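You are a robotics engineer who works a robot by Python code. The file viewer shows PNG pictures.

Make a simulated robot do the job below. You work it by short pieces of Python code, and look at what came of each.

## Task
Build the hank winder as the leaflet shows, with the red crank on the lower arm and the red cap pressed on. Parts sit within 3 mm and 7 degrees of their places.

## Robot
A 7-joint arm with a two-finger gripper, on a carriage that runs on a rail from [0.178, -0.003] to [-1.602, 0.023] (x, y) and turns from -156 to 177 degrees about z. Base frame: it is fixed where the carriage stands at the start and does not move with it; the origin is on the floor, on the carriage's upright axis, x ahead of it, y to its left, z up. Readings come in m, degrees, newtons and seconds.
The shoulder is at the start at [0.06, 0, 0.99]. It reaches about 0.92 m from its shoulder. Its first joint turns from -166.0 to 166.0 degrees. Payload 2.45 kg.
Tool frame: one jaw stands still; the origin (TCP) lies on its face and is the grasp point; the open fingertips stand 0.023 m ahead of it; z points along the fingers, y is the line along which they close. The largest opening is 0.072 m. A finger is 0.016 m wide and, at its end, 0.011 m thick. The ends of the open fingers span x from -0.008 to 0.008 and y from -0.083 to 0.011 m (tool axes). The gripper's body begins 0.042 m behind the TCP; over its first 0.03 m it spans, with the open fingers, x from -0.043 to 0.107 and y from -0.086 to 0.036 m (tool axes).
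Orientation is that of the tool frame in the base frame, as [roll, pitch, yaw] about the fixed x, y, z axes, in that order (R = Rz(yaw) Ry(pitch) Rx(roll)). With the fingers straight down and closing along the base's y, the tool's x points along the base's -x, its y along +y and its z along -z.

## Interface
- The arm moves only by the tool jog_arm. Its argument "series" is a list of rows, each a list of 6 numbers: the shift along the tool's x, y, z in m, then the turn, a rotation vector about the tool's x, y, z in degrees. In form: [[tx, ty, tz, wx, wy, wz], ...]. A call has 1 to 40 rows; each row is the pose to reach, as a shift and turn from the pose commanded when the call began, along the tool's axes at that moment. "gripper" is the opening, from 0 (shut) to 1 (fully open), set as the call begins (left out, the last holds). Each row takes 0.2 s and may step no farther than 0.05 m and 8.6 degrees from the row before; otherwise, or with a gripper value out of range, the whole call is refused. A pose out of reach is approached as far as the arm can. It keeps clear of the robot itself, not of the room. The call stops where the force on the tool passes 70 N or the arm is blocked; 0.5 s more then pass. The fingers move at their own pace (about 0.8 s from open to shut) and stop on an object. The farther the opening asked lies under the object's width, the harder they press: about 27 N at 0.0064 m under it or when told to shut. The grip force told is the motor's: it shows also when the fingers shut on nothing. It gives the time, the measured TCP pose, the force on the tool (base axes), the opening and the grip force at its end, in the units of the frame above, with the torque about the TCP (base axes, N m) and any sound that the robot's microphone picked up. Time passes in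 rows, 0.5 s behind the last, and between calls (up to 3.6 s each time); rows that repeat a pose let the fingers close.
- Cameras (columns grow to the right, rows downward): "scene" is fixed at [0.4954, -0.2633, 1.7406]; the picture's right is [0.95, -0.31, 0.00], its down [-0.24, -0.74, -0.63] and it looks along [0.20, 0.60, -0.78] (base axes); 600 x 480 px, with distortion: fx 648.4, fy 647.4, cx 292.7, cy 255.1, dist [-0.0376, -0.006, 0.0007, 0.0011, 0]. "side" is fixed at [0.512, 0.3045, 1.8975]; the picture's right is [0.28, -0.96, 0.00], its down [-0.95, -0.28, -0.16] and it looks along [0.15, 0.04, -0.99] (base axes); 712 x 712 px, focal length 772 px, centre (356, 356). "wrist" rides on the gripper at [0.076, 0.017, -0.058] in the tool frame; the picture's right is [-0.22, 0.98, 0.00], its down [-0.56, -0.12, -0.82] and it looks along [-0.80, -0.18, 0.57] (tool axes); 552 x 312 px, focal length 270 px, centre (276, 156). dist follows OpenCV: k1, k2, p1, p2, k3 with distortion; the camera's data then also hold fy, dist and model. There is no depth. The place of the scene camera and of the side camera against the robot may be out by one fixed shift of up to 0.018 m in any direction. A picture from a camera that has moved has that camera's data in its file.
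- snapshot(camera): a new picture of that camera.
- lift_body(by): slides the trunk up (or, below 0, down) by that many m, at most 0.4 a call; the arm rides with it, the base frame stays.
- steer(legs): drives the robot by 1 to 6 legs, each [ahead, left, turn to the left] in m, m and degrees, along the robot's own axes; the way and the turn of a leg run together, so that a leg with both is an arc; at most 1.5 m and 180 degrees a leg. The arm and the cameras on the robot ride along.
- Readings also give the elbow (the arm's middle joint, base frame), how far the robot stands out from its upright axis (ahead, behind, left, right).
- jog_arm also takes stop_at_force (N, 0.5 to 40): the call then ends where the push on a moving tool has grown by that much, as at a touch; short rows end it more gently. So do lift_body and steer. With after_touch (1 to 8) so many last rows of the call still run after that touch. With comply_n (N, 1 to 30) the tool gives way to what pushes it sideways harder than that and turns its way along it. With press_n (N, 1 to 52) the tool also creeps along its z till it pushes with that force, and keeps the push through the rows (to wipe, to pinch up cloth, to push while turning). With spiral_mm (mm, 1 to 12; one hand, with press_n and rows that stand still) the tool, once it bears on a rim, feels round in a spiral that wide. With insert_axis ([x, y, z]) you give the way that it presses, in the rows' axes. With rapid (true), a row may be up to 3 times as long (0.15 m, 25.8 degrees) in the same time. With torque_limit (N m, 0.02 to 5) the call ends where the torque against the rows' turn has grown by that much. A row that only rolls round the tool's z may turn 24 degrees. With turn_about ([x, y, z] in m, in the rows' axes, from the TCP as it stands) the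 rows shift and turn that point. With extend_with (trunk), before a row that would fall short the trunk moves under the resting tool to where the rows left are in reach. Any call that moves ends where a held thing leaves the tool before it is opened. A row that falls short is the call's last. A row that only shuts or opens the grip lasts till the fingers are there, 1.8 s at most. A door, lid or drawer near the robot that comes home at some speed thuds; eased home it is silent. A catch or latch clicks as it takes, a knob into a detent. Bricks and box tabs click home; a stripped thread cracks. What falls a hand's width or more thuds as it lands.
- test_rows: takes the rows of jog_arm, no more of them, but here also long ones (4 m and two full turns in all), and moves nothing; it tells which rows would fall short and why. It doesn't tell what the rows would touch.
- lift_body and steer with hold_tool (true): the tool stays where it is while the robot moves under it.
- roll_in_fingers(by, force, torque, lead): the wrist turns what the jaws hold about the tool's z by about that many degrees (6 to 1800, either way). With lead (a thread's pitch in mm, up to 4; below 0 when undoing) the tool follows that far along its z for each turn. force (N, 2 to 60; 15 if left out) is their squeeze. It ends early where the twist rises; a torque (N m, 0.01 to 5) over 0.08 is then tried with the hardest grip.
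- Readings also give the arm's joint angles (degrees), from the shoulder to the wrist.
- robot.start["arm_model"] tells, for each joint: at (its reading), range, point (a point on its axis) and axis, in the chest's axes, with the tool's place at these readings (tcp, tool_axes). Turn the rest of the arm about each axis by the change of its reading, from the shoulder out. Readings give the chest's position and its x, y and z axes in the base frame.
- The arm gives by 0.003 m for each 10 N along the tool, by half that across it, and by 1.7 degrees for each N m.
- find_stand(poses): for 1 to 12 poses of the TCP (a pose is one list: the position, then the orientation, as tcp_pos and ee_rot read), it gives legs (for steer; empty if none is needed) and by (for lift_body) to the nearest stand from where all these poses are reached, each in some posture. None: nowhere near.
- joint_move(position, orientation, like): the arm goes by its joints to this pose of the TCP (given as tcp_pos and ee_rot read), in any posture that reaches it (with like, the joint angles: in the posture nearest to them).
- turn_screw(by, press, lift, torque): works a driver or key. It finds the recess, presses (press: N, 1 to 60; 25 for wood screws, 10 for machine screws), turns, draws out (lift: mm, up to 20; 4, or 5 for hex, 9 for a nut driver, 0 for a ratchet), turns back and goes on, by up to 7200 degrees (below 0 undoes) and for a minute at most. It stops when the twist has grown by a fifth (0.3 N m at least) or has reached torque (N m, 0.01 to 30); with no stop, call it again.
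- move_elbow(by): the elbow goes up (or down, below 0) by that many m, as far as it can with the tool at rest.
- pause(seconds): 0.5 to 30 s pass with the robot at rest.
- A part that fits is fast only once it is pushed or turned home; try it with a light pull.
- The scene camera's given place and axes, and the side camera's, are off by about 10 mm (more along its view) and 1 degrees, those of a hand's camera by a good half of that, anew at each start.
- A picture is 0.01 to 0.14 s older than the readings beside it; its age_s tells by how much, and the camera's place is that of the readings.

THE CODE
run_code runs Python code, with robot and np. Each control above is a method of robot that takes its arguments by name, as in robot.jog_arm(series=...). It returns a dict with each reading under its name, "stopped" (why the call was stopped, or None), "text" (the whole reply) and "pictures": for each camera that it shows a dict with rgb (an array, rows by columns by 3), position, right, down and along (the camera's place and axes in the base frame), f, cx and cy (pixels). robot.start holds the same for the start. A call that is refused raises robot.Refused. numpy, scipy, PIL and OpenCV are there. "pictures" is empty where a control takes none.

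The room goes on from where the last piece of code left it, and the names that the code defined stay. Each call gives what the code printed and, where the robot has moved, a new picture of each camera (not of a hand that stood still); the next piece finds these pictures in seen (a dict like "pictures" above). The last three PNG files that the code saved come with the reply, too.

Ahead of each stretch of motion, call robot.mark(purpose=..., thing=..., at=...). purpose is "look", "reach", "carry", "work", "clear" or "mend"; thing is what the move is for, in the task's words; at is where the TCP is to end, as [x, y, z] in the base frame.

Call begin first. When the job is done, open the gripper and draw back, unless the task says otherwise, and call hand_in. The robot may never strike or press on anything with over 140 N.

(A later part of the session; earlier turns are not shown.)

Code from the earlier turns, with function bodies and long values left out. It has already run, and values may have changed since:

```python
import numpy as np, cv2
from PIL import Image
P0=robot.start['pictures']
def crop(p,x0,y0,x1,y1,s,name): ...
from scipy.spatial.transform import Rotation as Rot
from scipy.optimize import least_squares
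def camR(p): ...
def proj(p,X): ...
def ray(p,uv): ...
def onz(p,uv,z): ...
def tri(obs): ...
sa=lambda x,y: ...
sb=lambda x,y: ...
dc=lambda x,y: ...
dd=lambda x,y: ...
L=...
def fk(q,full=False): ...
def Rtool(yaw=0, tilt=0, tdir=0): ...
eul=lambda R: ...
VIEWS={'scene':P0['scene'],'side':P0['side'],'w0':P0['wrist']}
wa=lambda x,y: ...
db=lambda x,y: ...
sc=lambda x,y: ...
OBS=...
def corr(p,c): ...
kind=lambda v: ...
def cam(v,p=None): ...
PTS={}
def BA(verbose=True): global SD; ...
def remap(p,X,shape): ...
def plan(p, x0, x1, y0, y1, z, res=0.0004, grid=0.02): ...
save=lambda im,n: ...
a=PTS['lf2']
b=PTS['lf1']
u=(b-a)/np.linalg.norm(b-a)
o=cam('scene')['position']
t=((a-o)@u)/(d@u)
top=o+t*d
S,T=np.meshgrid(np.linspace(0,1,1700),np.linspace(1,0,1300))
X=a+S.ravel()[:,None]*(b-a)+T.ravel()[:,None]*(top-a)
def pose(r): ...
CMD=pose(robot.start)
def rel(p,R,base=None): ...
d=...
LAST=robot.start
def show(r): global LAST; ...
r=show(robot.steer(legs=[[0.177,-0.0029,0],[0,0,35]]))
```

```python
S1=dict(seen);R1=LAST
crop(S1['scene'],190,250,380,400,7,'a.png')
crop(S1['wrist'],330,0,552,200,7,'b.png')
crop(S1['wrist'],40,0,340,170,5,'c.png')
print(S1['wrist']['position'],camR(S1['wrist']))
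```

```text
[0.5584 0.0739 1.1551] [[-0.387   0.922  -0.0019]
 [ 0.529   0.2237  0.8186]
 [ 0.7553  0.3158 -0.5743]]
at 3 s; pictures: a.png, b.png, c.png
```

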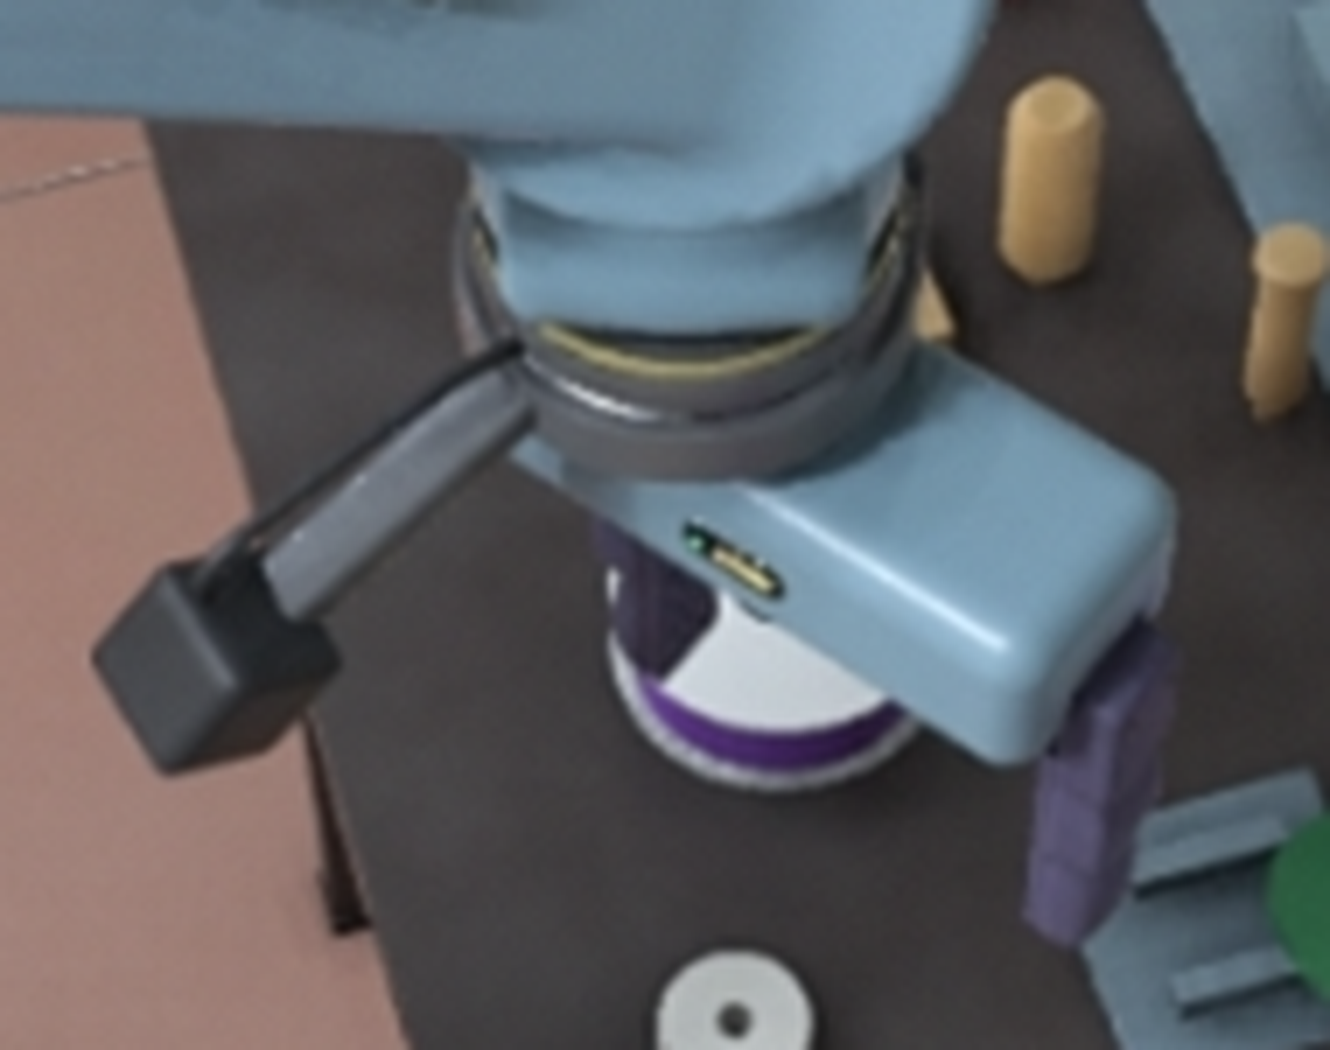

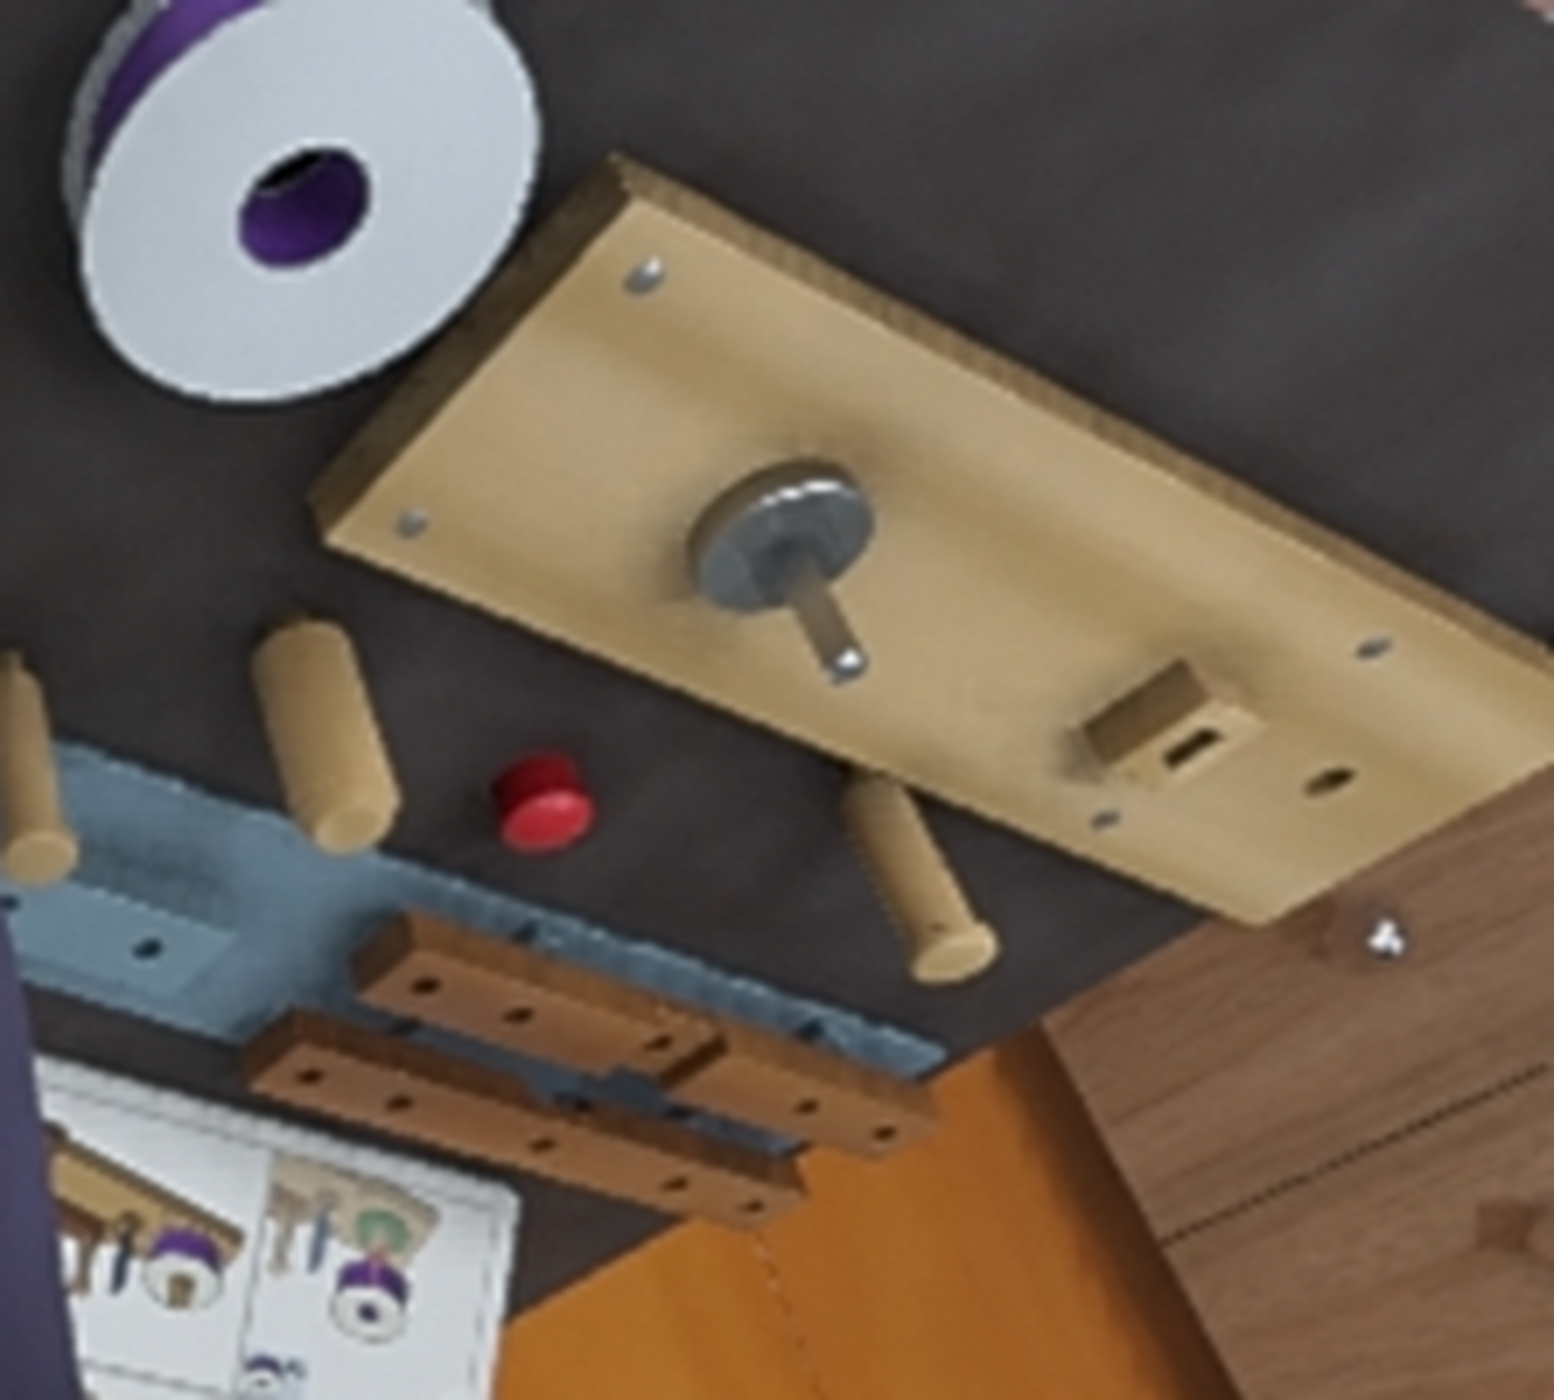

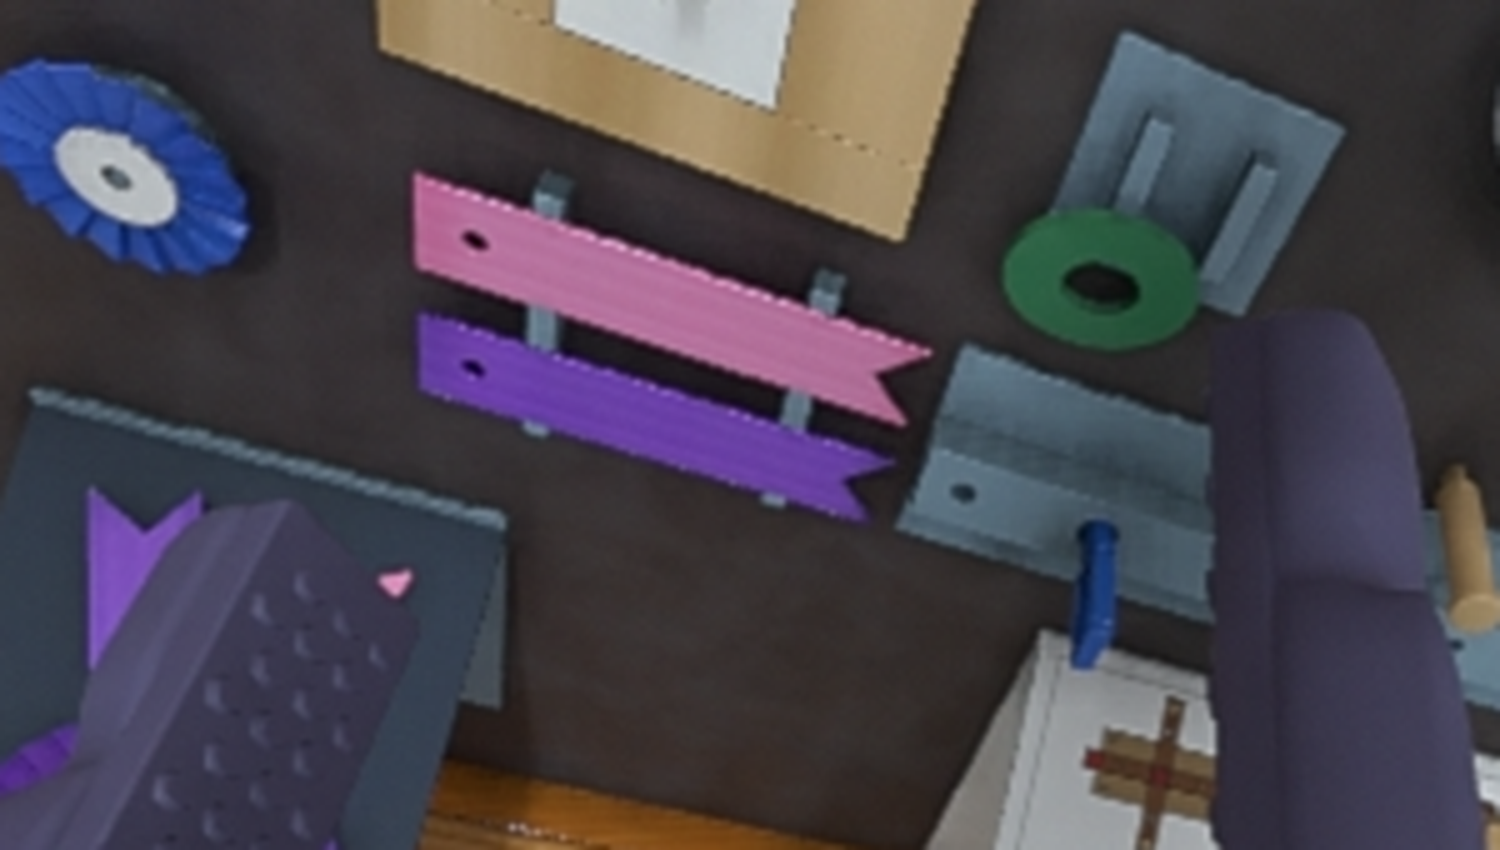

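```python
VIEWS['w1']=S1['wrist']
wb=lambda x,y:(330+x/7,y/7); wc=lambda x,y:(40+x/5,y/5)
for k,a in {'s3':wb(644,277),'s4':wb(411,523),'s1':wb(1373,648),'s2':wb(1104,820),'bhole':wb(1330,780),'sock':wb(1192,748),'spool':wb(304,208),'lo5':wb(426,986),'lo4':wb(517,1015),'lo2':wb(806,1106),'lo1':wb(883,1133),
 'up5':wb(309,1076),'up4':wb(399,1103),'up3':wb(541,1144),'up2':wb(674,1185),'up1':wb(752,1205),'r1':wb(148,948),'pegA':wb(955,957),'pegB':wb(39,858),'bc4':wb(638,197),'bc3':wb(325,541),'bc2':wb(1258,928),'lf2':wb(520,1192),
 'bl':wc(117,177),'ph':wc(475,240),'vh':wc(473,368),'rb3':wc(379,49),'rb2':wc(903,242),'q2':wc(776,110),'q3':wc(553,26),'fs2':wc(1124,31),'fs1':wc(1346,128),'fs3':wc(1240,318),'tr1':wc(964,343),'tr2':wc(896,528),'r6':wc(963,493),'lf1':wc(1040,630)}.items(): OBS.append((k,'w1',a,.4))
for k,a in {'axtop':wb(846,664),'spin':wb(350,823),'cap':wb(546,820),'felt':wc(1101,283)}.items(): OBS.append((k,'w1',a,.9))
BA()
p1,Rr1=pose(R1)
# nominal mount
WM_R=camR(P0['wrist'])@pose(robot.start)[1]; WM_p=pose(robot.start)[1].T@(P0['wrist']['position']-pose(robot.start)[0])
print(WM_p,WM_R); print(Rr1.T@(S1['wrist']['position']-p1),camR(S1['wrist'])@Rr1)
WN=dict(S1['wrist']);WN['position']=Rr1.T@(S1['wrist']['position']-p1);WN['right'],WN['down'],WN['along']=camR(S1['wrist'])@Rr1
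print(proj(cam('w',WN),[[.008,0,.023],[-.008,0,.023],[.008,-.0721,.023],[-.008,-.0721,.023]]))
for n in L: print(n,PTS[n].round(4),(SD[n]*1e3).round(1))
```

```text
scene rms 0.18 []
side rms 0.13 []
w0 rms 0.21 []
w1 rms 0.15 []
scene [10.1  5.2  1.1] [ 0.28  0.2  -0.22] sd [5.3 4.2 6.2] [0.15 0.24 0.26]
side [13.8  2.1 19.6] [ 0.83  0.14 -0.02] sd [4.5 5.8 6.3] [0.26 0.22 0.29]
w [1.9 2.7 1.7] [-0.06  0.33  0.05] sd [3.1 3.7 4.1] [0.16 0.25 0.18]
[ 0.0754  0.0158 -0.0581] [[-2.177e-01  9.760e-01  6.000e-04]
 [-5.592e-01 -1.243e-01 -8.197e-01]
 [-7.999e-01 -1.789e-01  5.729e-01]]
[ 0.07471676  0.01491863 -0.0579    ] [[-0.21693948  0.97610976  0.0019    ]
 [-0.56100354 -0.1231167  -0.8186    ]
 [-0.79891616 -0.17871961  0.5743    ]]
[[272.78762455  77.01946544]
 [281.54500294 107.2265783 ]
 [107.09955405 107.08222378]
 [131.5965997  131.10313543]]
bhole [0.7184 0.6194 0.8066] [5.  4.6 5.8]
s1 [0.6855 0.5815 0.8061] [4.7 4.2 5.7]
s2 [0.7503 0.5797 0.8062] [5.2 4.5 5.7]
s3 [0.6808 0.3452 0.8061] [4.5 3.2 5.7]
s4 [0.7458 0.344  0.8061] [5.  3.5 5.7]
sock [0.7166 0.5521 0.8222] [4.9 4.2 5.7]
axtop [0.7145 0.418  0.8526] [4.8 3.7 5.8]
lo1 [0.8714 0.6425 0.8156] [6.2 5.3 5.7]
lo2 [0.8711 0.6074 0.8155] [6.2 5.1 5.7]
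lo3 [0.8697 0.5478 0.8084] [6.1 4.8 6. ]
lo4 [0.8692 0.4891 0.8156] [6.1 4.5 5.7]
lo5 [0.8682 0.4542 0.8156] [6.  4.4 5.7]
up1 [0.9209 0.6417 0.8155] [6.6 5.5 5.7]
up2 [0.9203 0.6063 0.8156] [6.6 5.3 5.7]
up3 [0.9194 0.5473 0.8156] [6.5 5.  5.7]
up4 [0.9183 0.4883 0.8156] [6.5 4.7 5.7]
up5 [0.9176 0.453  0.8156] [6.4 4.6 5.7]
r1 [0.8915 0.3757 0.8097] [6.2 4.2 5.7]
r2 [0.8907 0.3265 0.8098] [6.2 4.1 5.7]
r3 [0.8895 0.2774 0.8098] [6.2 4.1 5.7]
r4 [0.8887 0.2278 0.8098] [6.2 4.  5.7]
r6 [0.8868 0.1293 0.8098] [6.3 4.1 5.7]
pegA [0.7708 0.5208 0.8571] [5.3 4.2 5.4]
pegB [0.8284 0.2917 0.857 ] [5.7 3.8 5.4]
pegC [0.624  0.1204 0.8571] [4.2 2.9 5.4]
spin [0.7908 0.3506 0.8579] [5.4 3.8 5.8]
cap [0.8108 0.4481 0.8029] [5.7 4.3 6.2]
spool [0.6915 0.2675 0.8165] [4.6 3.1 5.7]
wash [0.6477 0.1709 0.7998] [4.4 2.9 5.9]
felt [0.7991 0.1477 0.7989] [5.7 3.7 6.2]
fs1 [0.731  0.195  0.7911] [5.  3.2 5.7]
fs2 [0.7301 0.1287 0.7912] [5.  3.3 5.7]
fs3 [0.7981 0.1936 0.7912] [5.5 3.6 5.7]
tr1 [0.8421 0.1156 0.7911] [5.9 3.9 5.7]
tr2 [0.9305 0.1138 0.7912] [6.7 4.3 5.7]
crtip [0.9301 0.2446 0.8014] [6.7 4.3 6.5]
bc1 [0.6753 0.6636 0.8066] [4.9 4.8 5.8]
bc2 [0.7635 0.6621 0.8067] [5.5 5.1 5.8]
bc3 [0.7572 0.329  0.8066] [5.2 3.6 5.8]
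bc4 [0.6687 0.3306 0.8066] [4.4 3.1 5.8]
lf1 [0.9658 0.181  0.7911] [7.  4.4 5.9]
lf2 [0.972  0.5964 0.7911] [7.  5.5 5.9]
at 3 s; pictures: none, as the robot has not moved
```

```python
def gam(im,g=0.6): return (255*(im/255.)**g).astype('u1')
crop(gam(S1['wrist']['rgb']),0,40,380,312,4,'a.png')
crop(gam(P0['wrist']['rgb']),0,40,380,312,4,'b.png')
c=WN
for uv,y in [((282.4,64.4),0),((98,100),-.0721),((124,125.6),-.0721)]:
    for cc in (WN,cam('w',WN)):
        d=ray(cc,uv);print(uv,(cc['position']+d*(y-cc['position'][1])/d[1]).round(4),(cc['position']+d*(.023-cc['position'][2])/d[2]).round(4))
```

```text
(282.4, 64.4) [-0.0058  0.      0.054 ] [0.0165 0.0041 0.023 ]
(282.4, 64.4) [-0.011  0.     0.056] [0.0126 0.0046 0.023 ]
(98, 100) [ 0.0159 -0.0721  0.0232] [ 0.016  -0.0719  0.023 ]
(98, 100) [ 0.0128 -0.0721  0.0223] [ 0.0123 -0.0729  0.023 ]
(124, 125.6) [ 0.0001 -0.0721  0.0231] [ 0.0002 -0.072   0.023 ]
(124, 125.6) [-0.0031 -0.0721  0.0222] [-0.0038 -0.073   0.023 ]
at 3 s; pictures: a.png, b.png
```

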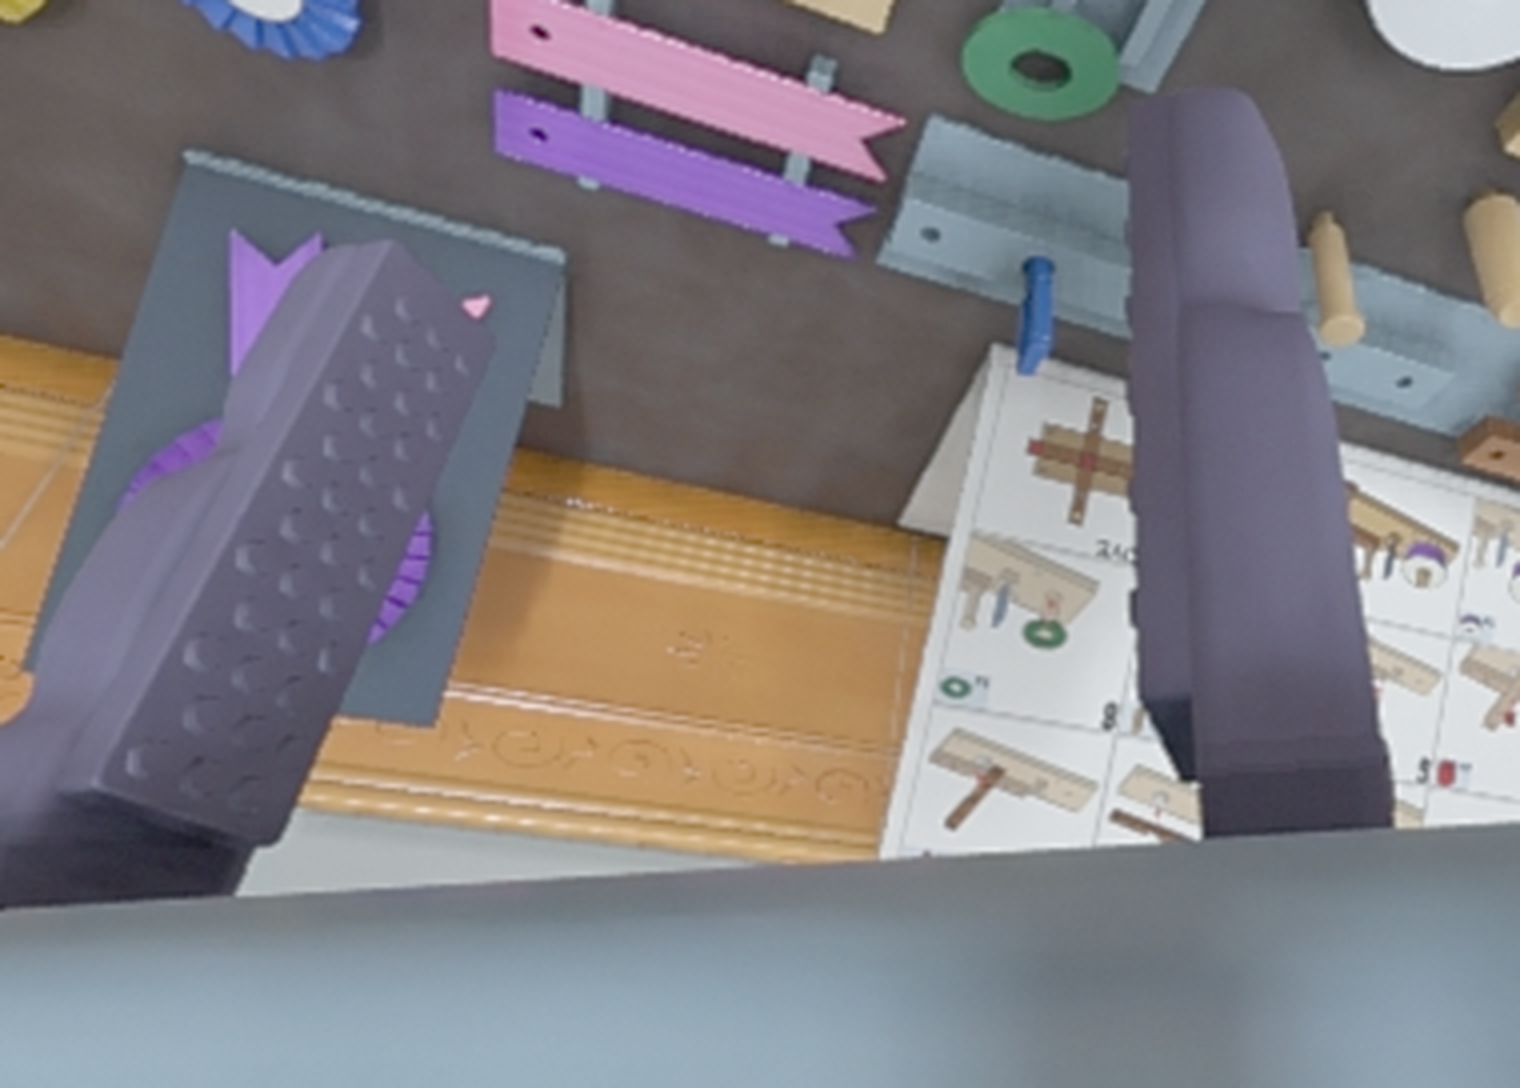

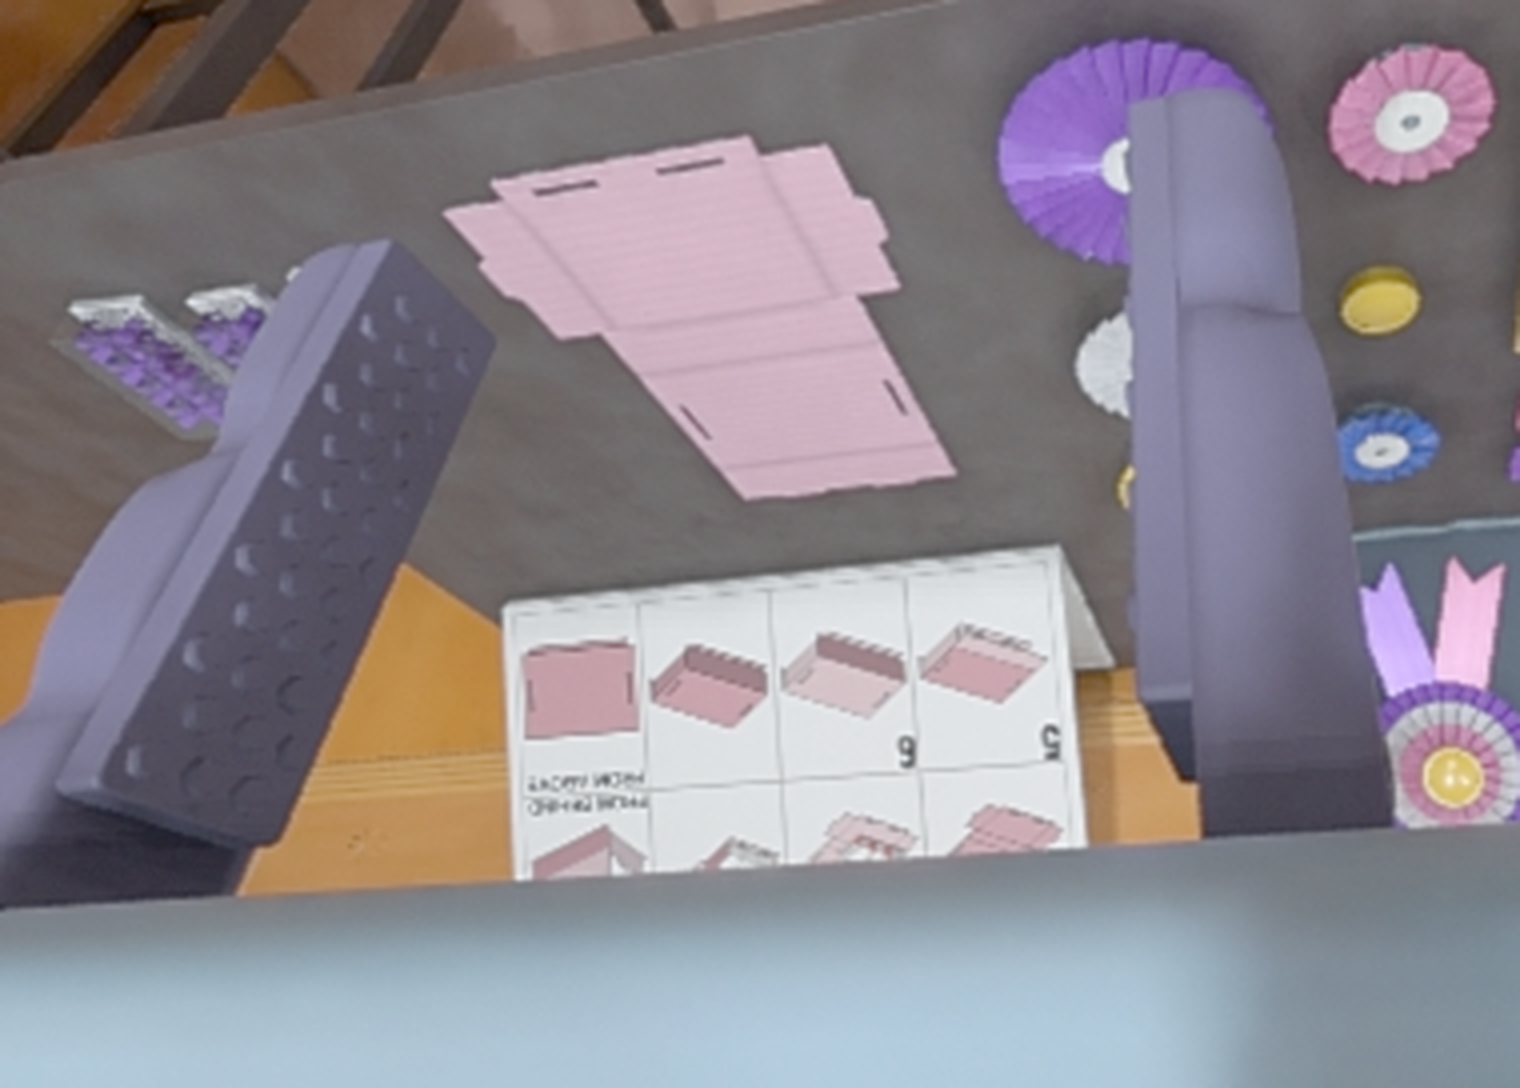

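```python
crop(gam(P0['wrist']['rgb']),0,90,140,270,8,'a.png')
crop(gam(P0['wrist']['rgb']),260,50,360,250,7,'b.png')
FO=np.array([(98,99.8),(124,125.6),(26,238),(69.3,250.7),(282.4,64.4),(285,214.5)])
def fpts(g):
    wt,wb_,e,zb,zt=g
    return np.array([[wt,-.0721-e,zt],[-wt,-.0721-e,zt],[wb_,-.0721-e,zb],[-wb_,-.0721-e,zb],[wt,e,zt],[wb_,e,zb]])
def rf(x):
    return np.r_[((proj(corr(WN,x[:6]),fpts(x[6:]))-FO)/.7).ravel(),x[:3]/.006,x[3:6]/np.radians(.5),(x[6]-.008)/.0005,(x[7]-.009)/.003,x[8]/.001,(x[9]+.023)/.002,(x[10]-.023)/.0005]
s=least_squares(rf,np.r_[np.zeros(6),.008,.008,0,-.023,.023],x_scale=.01);print(s.x[:3]*1e3,np.degrees(s.x[3:6]),s.x[6:]*1e3,s.fun.round(1),corr(WN,s.x[:6])['position'])
```

```text
[-2.05611672  2.74331218 14.20338236] [ 0.30095795  0.22059836 -0.18757708] [  7.50879477   6.92320969  -0.49006658 -28.6850839   23.31429041] [-0.6  0.1  0.5  0.   0.2 -1.1 -0.2  0.8 -0.5  0.2  0.4  0.2 -0.3  0.5
  2.4  0.6  0.4 -0.4 -1.  -0.7 -0.5 -2.8  0.6] [ 0.0622765   0.01003546 -0.05199258]
at 3 s; pictures: a.png, b.png
```

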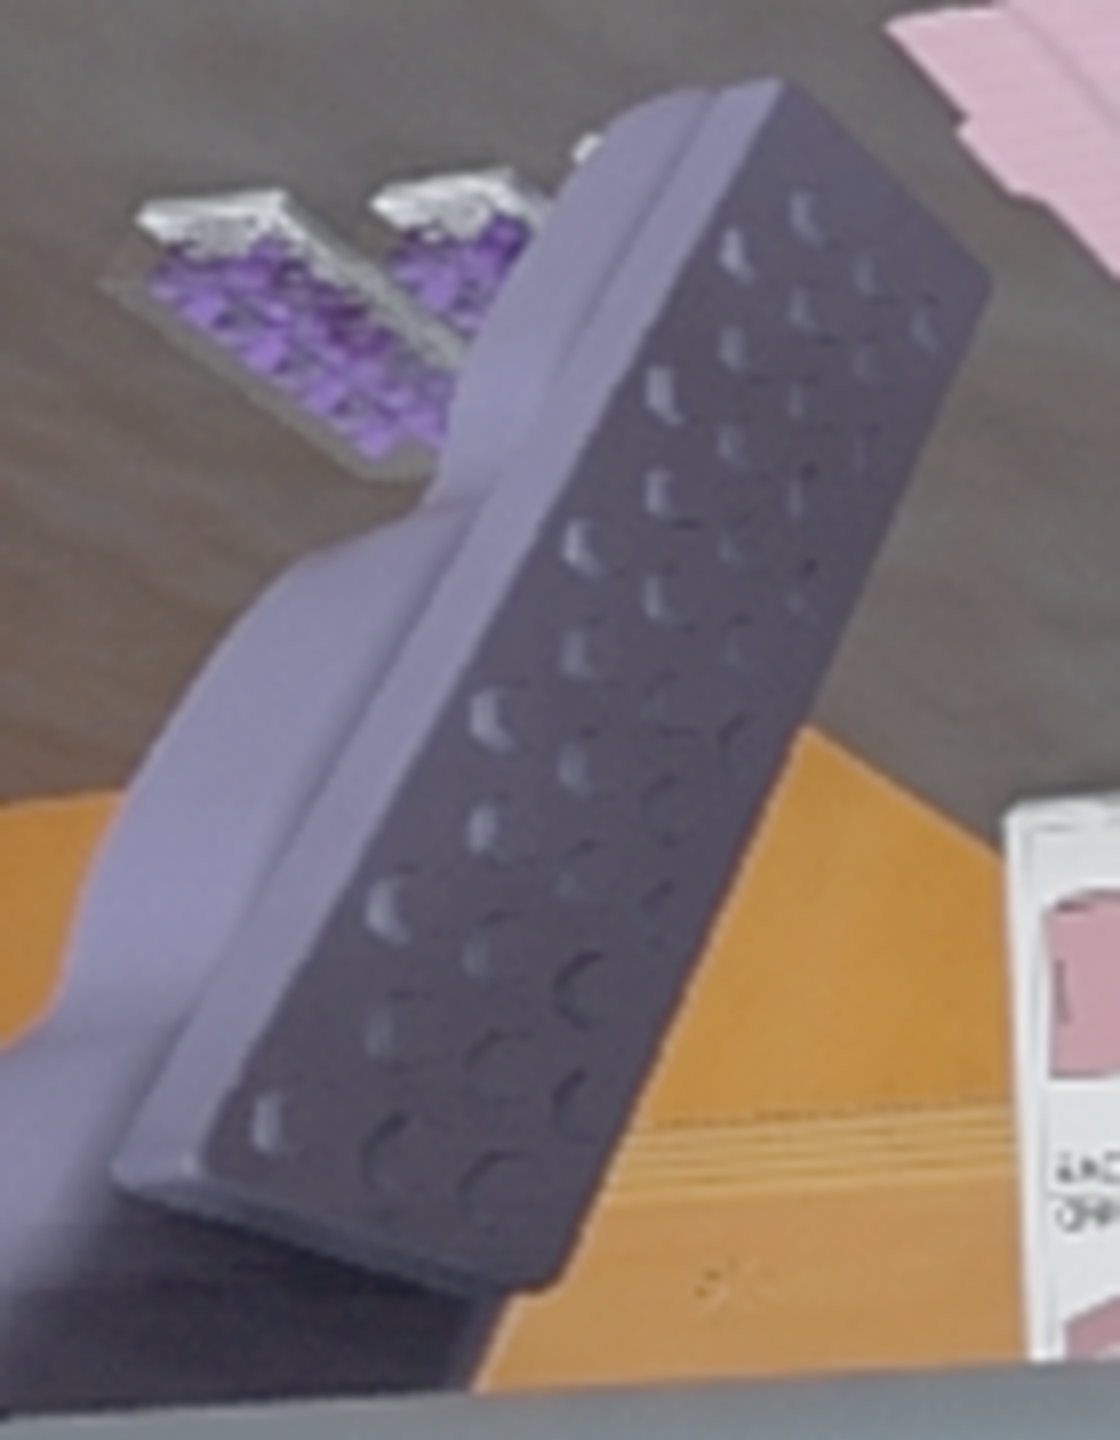

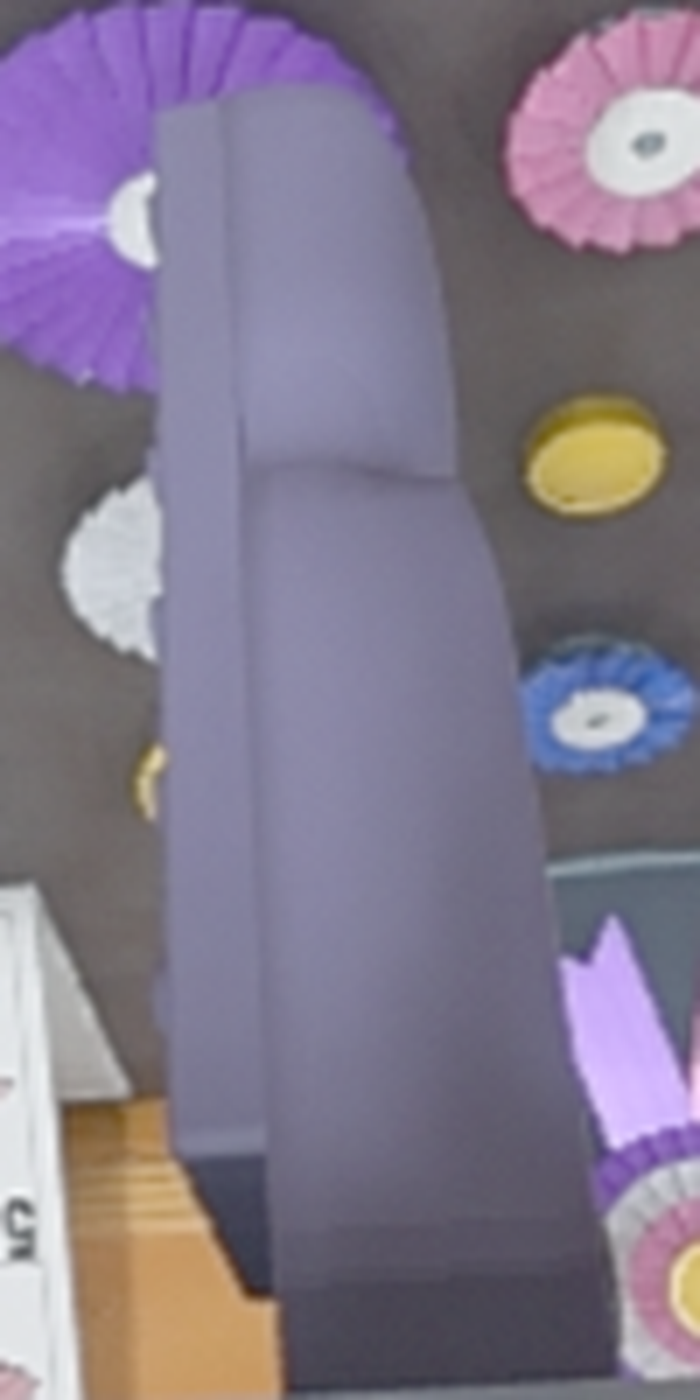

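```python
from scipy.spatial.transform import Slerp
WMAX=0.0721
def cur(): return pose(LAST)
def path_rows(wps,v=0.035,w=7.5,blend=0.03,start=None,slow_end=True):
    P=[(start or cur())]+[(np.array(p,float),R) for p,R in wps]
    # dense polyline in (position, rotation) with rounded corners
    rots=Rot.from_matrix([R for _,R in P]);ps=np.array([p for p,_ in P]);n=len(P)
    sl=Slerp(np.arange(n),rots)
    lin=lambda u:np.array([np.interp(u,np.arange(n),ps[:,k]) for k in range(3)]).T
    U=np.linspace(0,n-1,200*(n-1)+1);X=lin(U);Q=sl(U).as_quat()
    for i in range(1,len(Q)):
        if Q[i]@Q[i-1]<0:Q[i]*=-1
    for i in range(1,n-1):
        bl=blend[i-1] if np.ndim(blend) else blend
        a=min(.45,bl/max(np.linalg.norm(ps[i]-ps[i-1]),1e-6));b=min(.45,bl/max(np.linalg.norm(ps[i+1]-ps[i]),1e-6))
        i0=int(round((i-a)*200));i1=int(round((i+b)*200));ic=i*200
        if i1-i0<3: continue
        t=np.linspace(0,1,i1-i0+1)[:,None]
        X[i0:i1+1]=(1-t)**2*X[i0]+2*t*(1-t)*X[ic]+t*t*X[i1];Q[i0:i1+1]=(1-t)**2*Q[i0]+2*t*(1-t)*Q[ic]+t*t*Q[i1]
    RR=Rot.from_quat(Q)
    ds=np.maximum(np.linalg.norm(np.diff(X,axis=0),axis=1)/v,np.degrees((RR[:-1].inv()*RR[1:]).magnitude())/w)+1e-9
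    s=np.r_[0,np.cumsum(ds)];Lr=s[-1]
    N=max(2,int(np.ceil(Lr+1.4))); wts=np.ones(N);wts[0]=.55
    if slow_end:
        wts[-1]=.35
        if N>3:wts[-2]=.75
    tt=np.cumsum(wts)/wts.sum()*Lr;ii=np.clip(np.searchsorted(s,tt-1e-9),0,len(s)-1);ii[-1]=len(s)-1
    return [(X[i],RR[i].as_matrix()) for i in ii]
def go(wps,grip=None,v=0.035,w=7.5,blend=0.03,test=True,hold=0,**kw):
    base=cur();rows=[rel(p,R,base) for p,R in path_rows(wps,v,w,blend)]
    rows+=[rows[-1]]*hold
    assert len(rows)<=40,len(rows)
    if test:
        t=robot.test_rows(series=rows)
        if 'every row is in reach' not in t['text']: print('NOT MOVED:',t['text']);return None
    if grip is not None: kw['gripper']=float(np.clip(grip/WMAX,0,1))
    r=robot.jog_arm(series=rows,**kw);show(r)
    p,R=pose(r);print('  err mm',((p-wps[-1][0])*1e3).round(1),'deg',np.degrees(Rot.from_matrix(R@wps[-1][1].T).as_rotvec()).round(2),'rows',len(rows))
    return r
def tcp_for(c,R,width,ahead=0,gap=0):
    # TCP so that the point c lies between the pads (width), 'ahead' of the TCP along the fingers
    return np.array(c)+R[:,1]*(width/2+gap)-R[:,2]*ahead
Rw=Rtool(35)
tw=tcp_for([0.6477,0.1709,0.90],Rw,0.034,0,0.003);print(tw)
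robot.mark(purpose='reach',thing='white spacer',at=[tw[0],tw[1],0.815])
r=go([(tw+[0,0,0.0],Rw)],grip=0.048)
```

```text
[0.63622847 0.18728304 0.9       ]
{'t': 5.1, 'stopped': None, 'tcp_pos': [0.636, 0.1864, 0.9003], 'ee_rot': [-179.9, -0.1, -145.4], 'force': [0.5, 0.1, 0.5], 'ft_torque': [0.01, 0.02, 0.02], 'opening': 0.0481, 'grip_force': 0.1, 'joint angles': [-4.5, 30.5, -24.8, 117.6, 10.1, 42.1, -44.9]}
  > joints allow a turn about the tool's z of: [330.0, -190.0]
  err mm [-0.2 -0.9  0.3] deg [-0.14  0.03 -0.4 ] rows 8
at 5 s; pictures: scene, wrist, side
```

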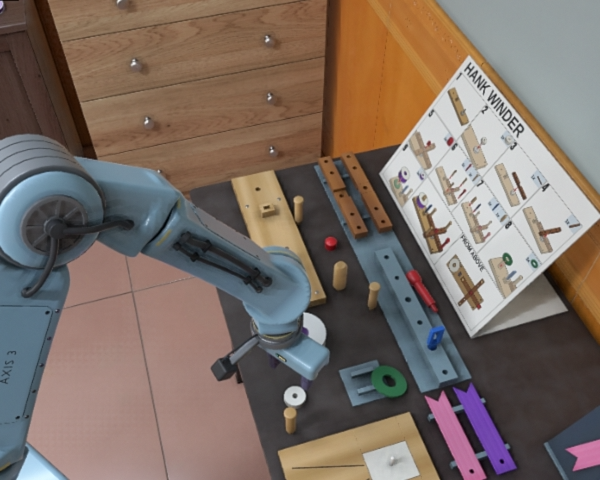

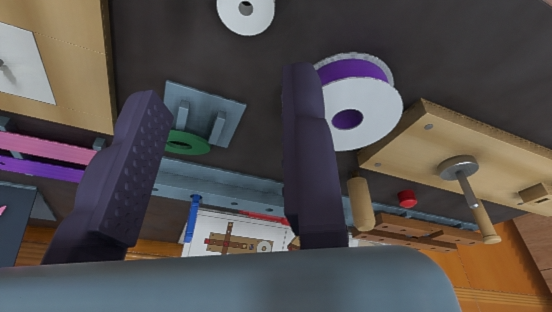

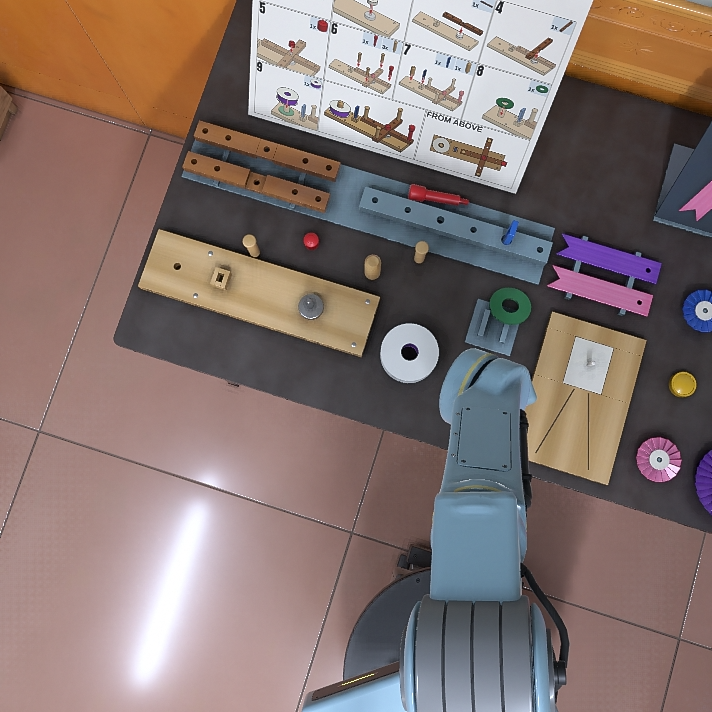

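```python
S2=dict(seen);R2=LAST
def fkw(r):
    p,R=fk(np.array(r['joint angles']));C=np.array(r['chest axes']).T
    return np.array(r['chest position'])+C@p,C@R
for r,s in((robot.start,P0),(R1,S1),(R2,S2)):
    p,R=pose(r);pf,Rf=fkw(r)
    print('tcp',p,'fk-tcp',((pf-p)*1e3).round(1),np.degrees(Rot.from_matrix(Rf@R.T).as_rotvec()).round(2),'cam in tool',(R.T@(s['wrist']['position']-p)*1e3).round(1),(Rf.T@(s['wrist']['position']-pf)*1e3).round(1),np.degrees(Rot.from_matrix((camR(s['wrist'])@R)@WM_R.T).as_rotvec()).round(2),np.degrees(Rot.from_matrix((camR(s['wrist'])@Rf)@WM_R.T).as_rotvec()).round(2))
for i in range(3):
    s=robot.snapshot(camera='wrist');print(s['text'],s['pictures']['wrist']['position'],s['pictures']['wrist']['along'])
crop(S2['wrist'],300,40,552,260,6,'a.png')
crop(S2['wrist'],0,0,300,260,5,'b.png')
```

```text
tcp [ 0.4322 -0.1747  1.0965] fk-tcp [ 0.3  0.7 -0.2] [ 0.   -0.05  0.03] cam in tool [ 75.4  15.8 -58.1] [ 75.6  15.1 -58.4] [0. 0. 0.] [-0.05  0.04 -0.01]
tcp [0.628  0.1049 1.0972] fk-tcp [ 1.1 -0.1 -0.7] [-0.07 -0.05 -0.07] cam in tool [ 74.7  14.9 -57.9] [ 75.6  15.5 -58.6] [-0.1   0.    0.09] [-0.12 -0.1   0.06]
tcp [0.636  0.1864 0.9003] fk-tcp [-0.3  0.3 -0.7] [0.04 0.07 0.18] cam in tool [ 74.7  15.  -57.7] [ 74.6  15.  -58.3] [-0.14 -0.11  0.02] [-0.09  0.07 -0.03]
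taken [0.566  0.1565 0.9581] [ 0.7577  0.3069 -0.5759]
taken [0.566  0.1565 0.9581] [ 0.7577  0.3069 -0.5759]
taken [0.566  0.1565 0.9581] [ 0.7577  0.3069 -0.5759]
at 5 s; pictures: a.png, b.png
```

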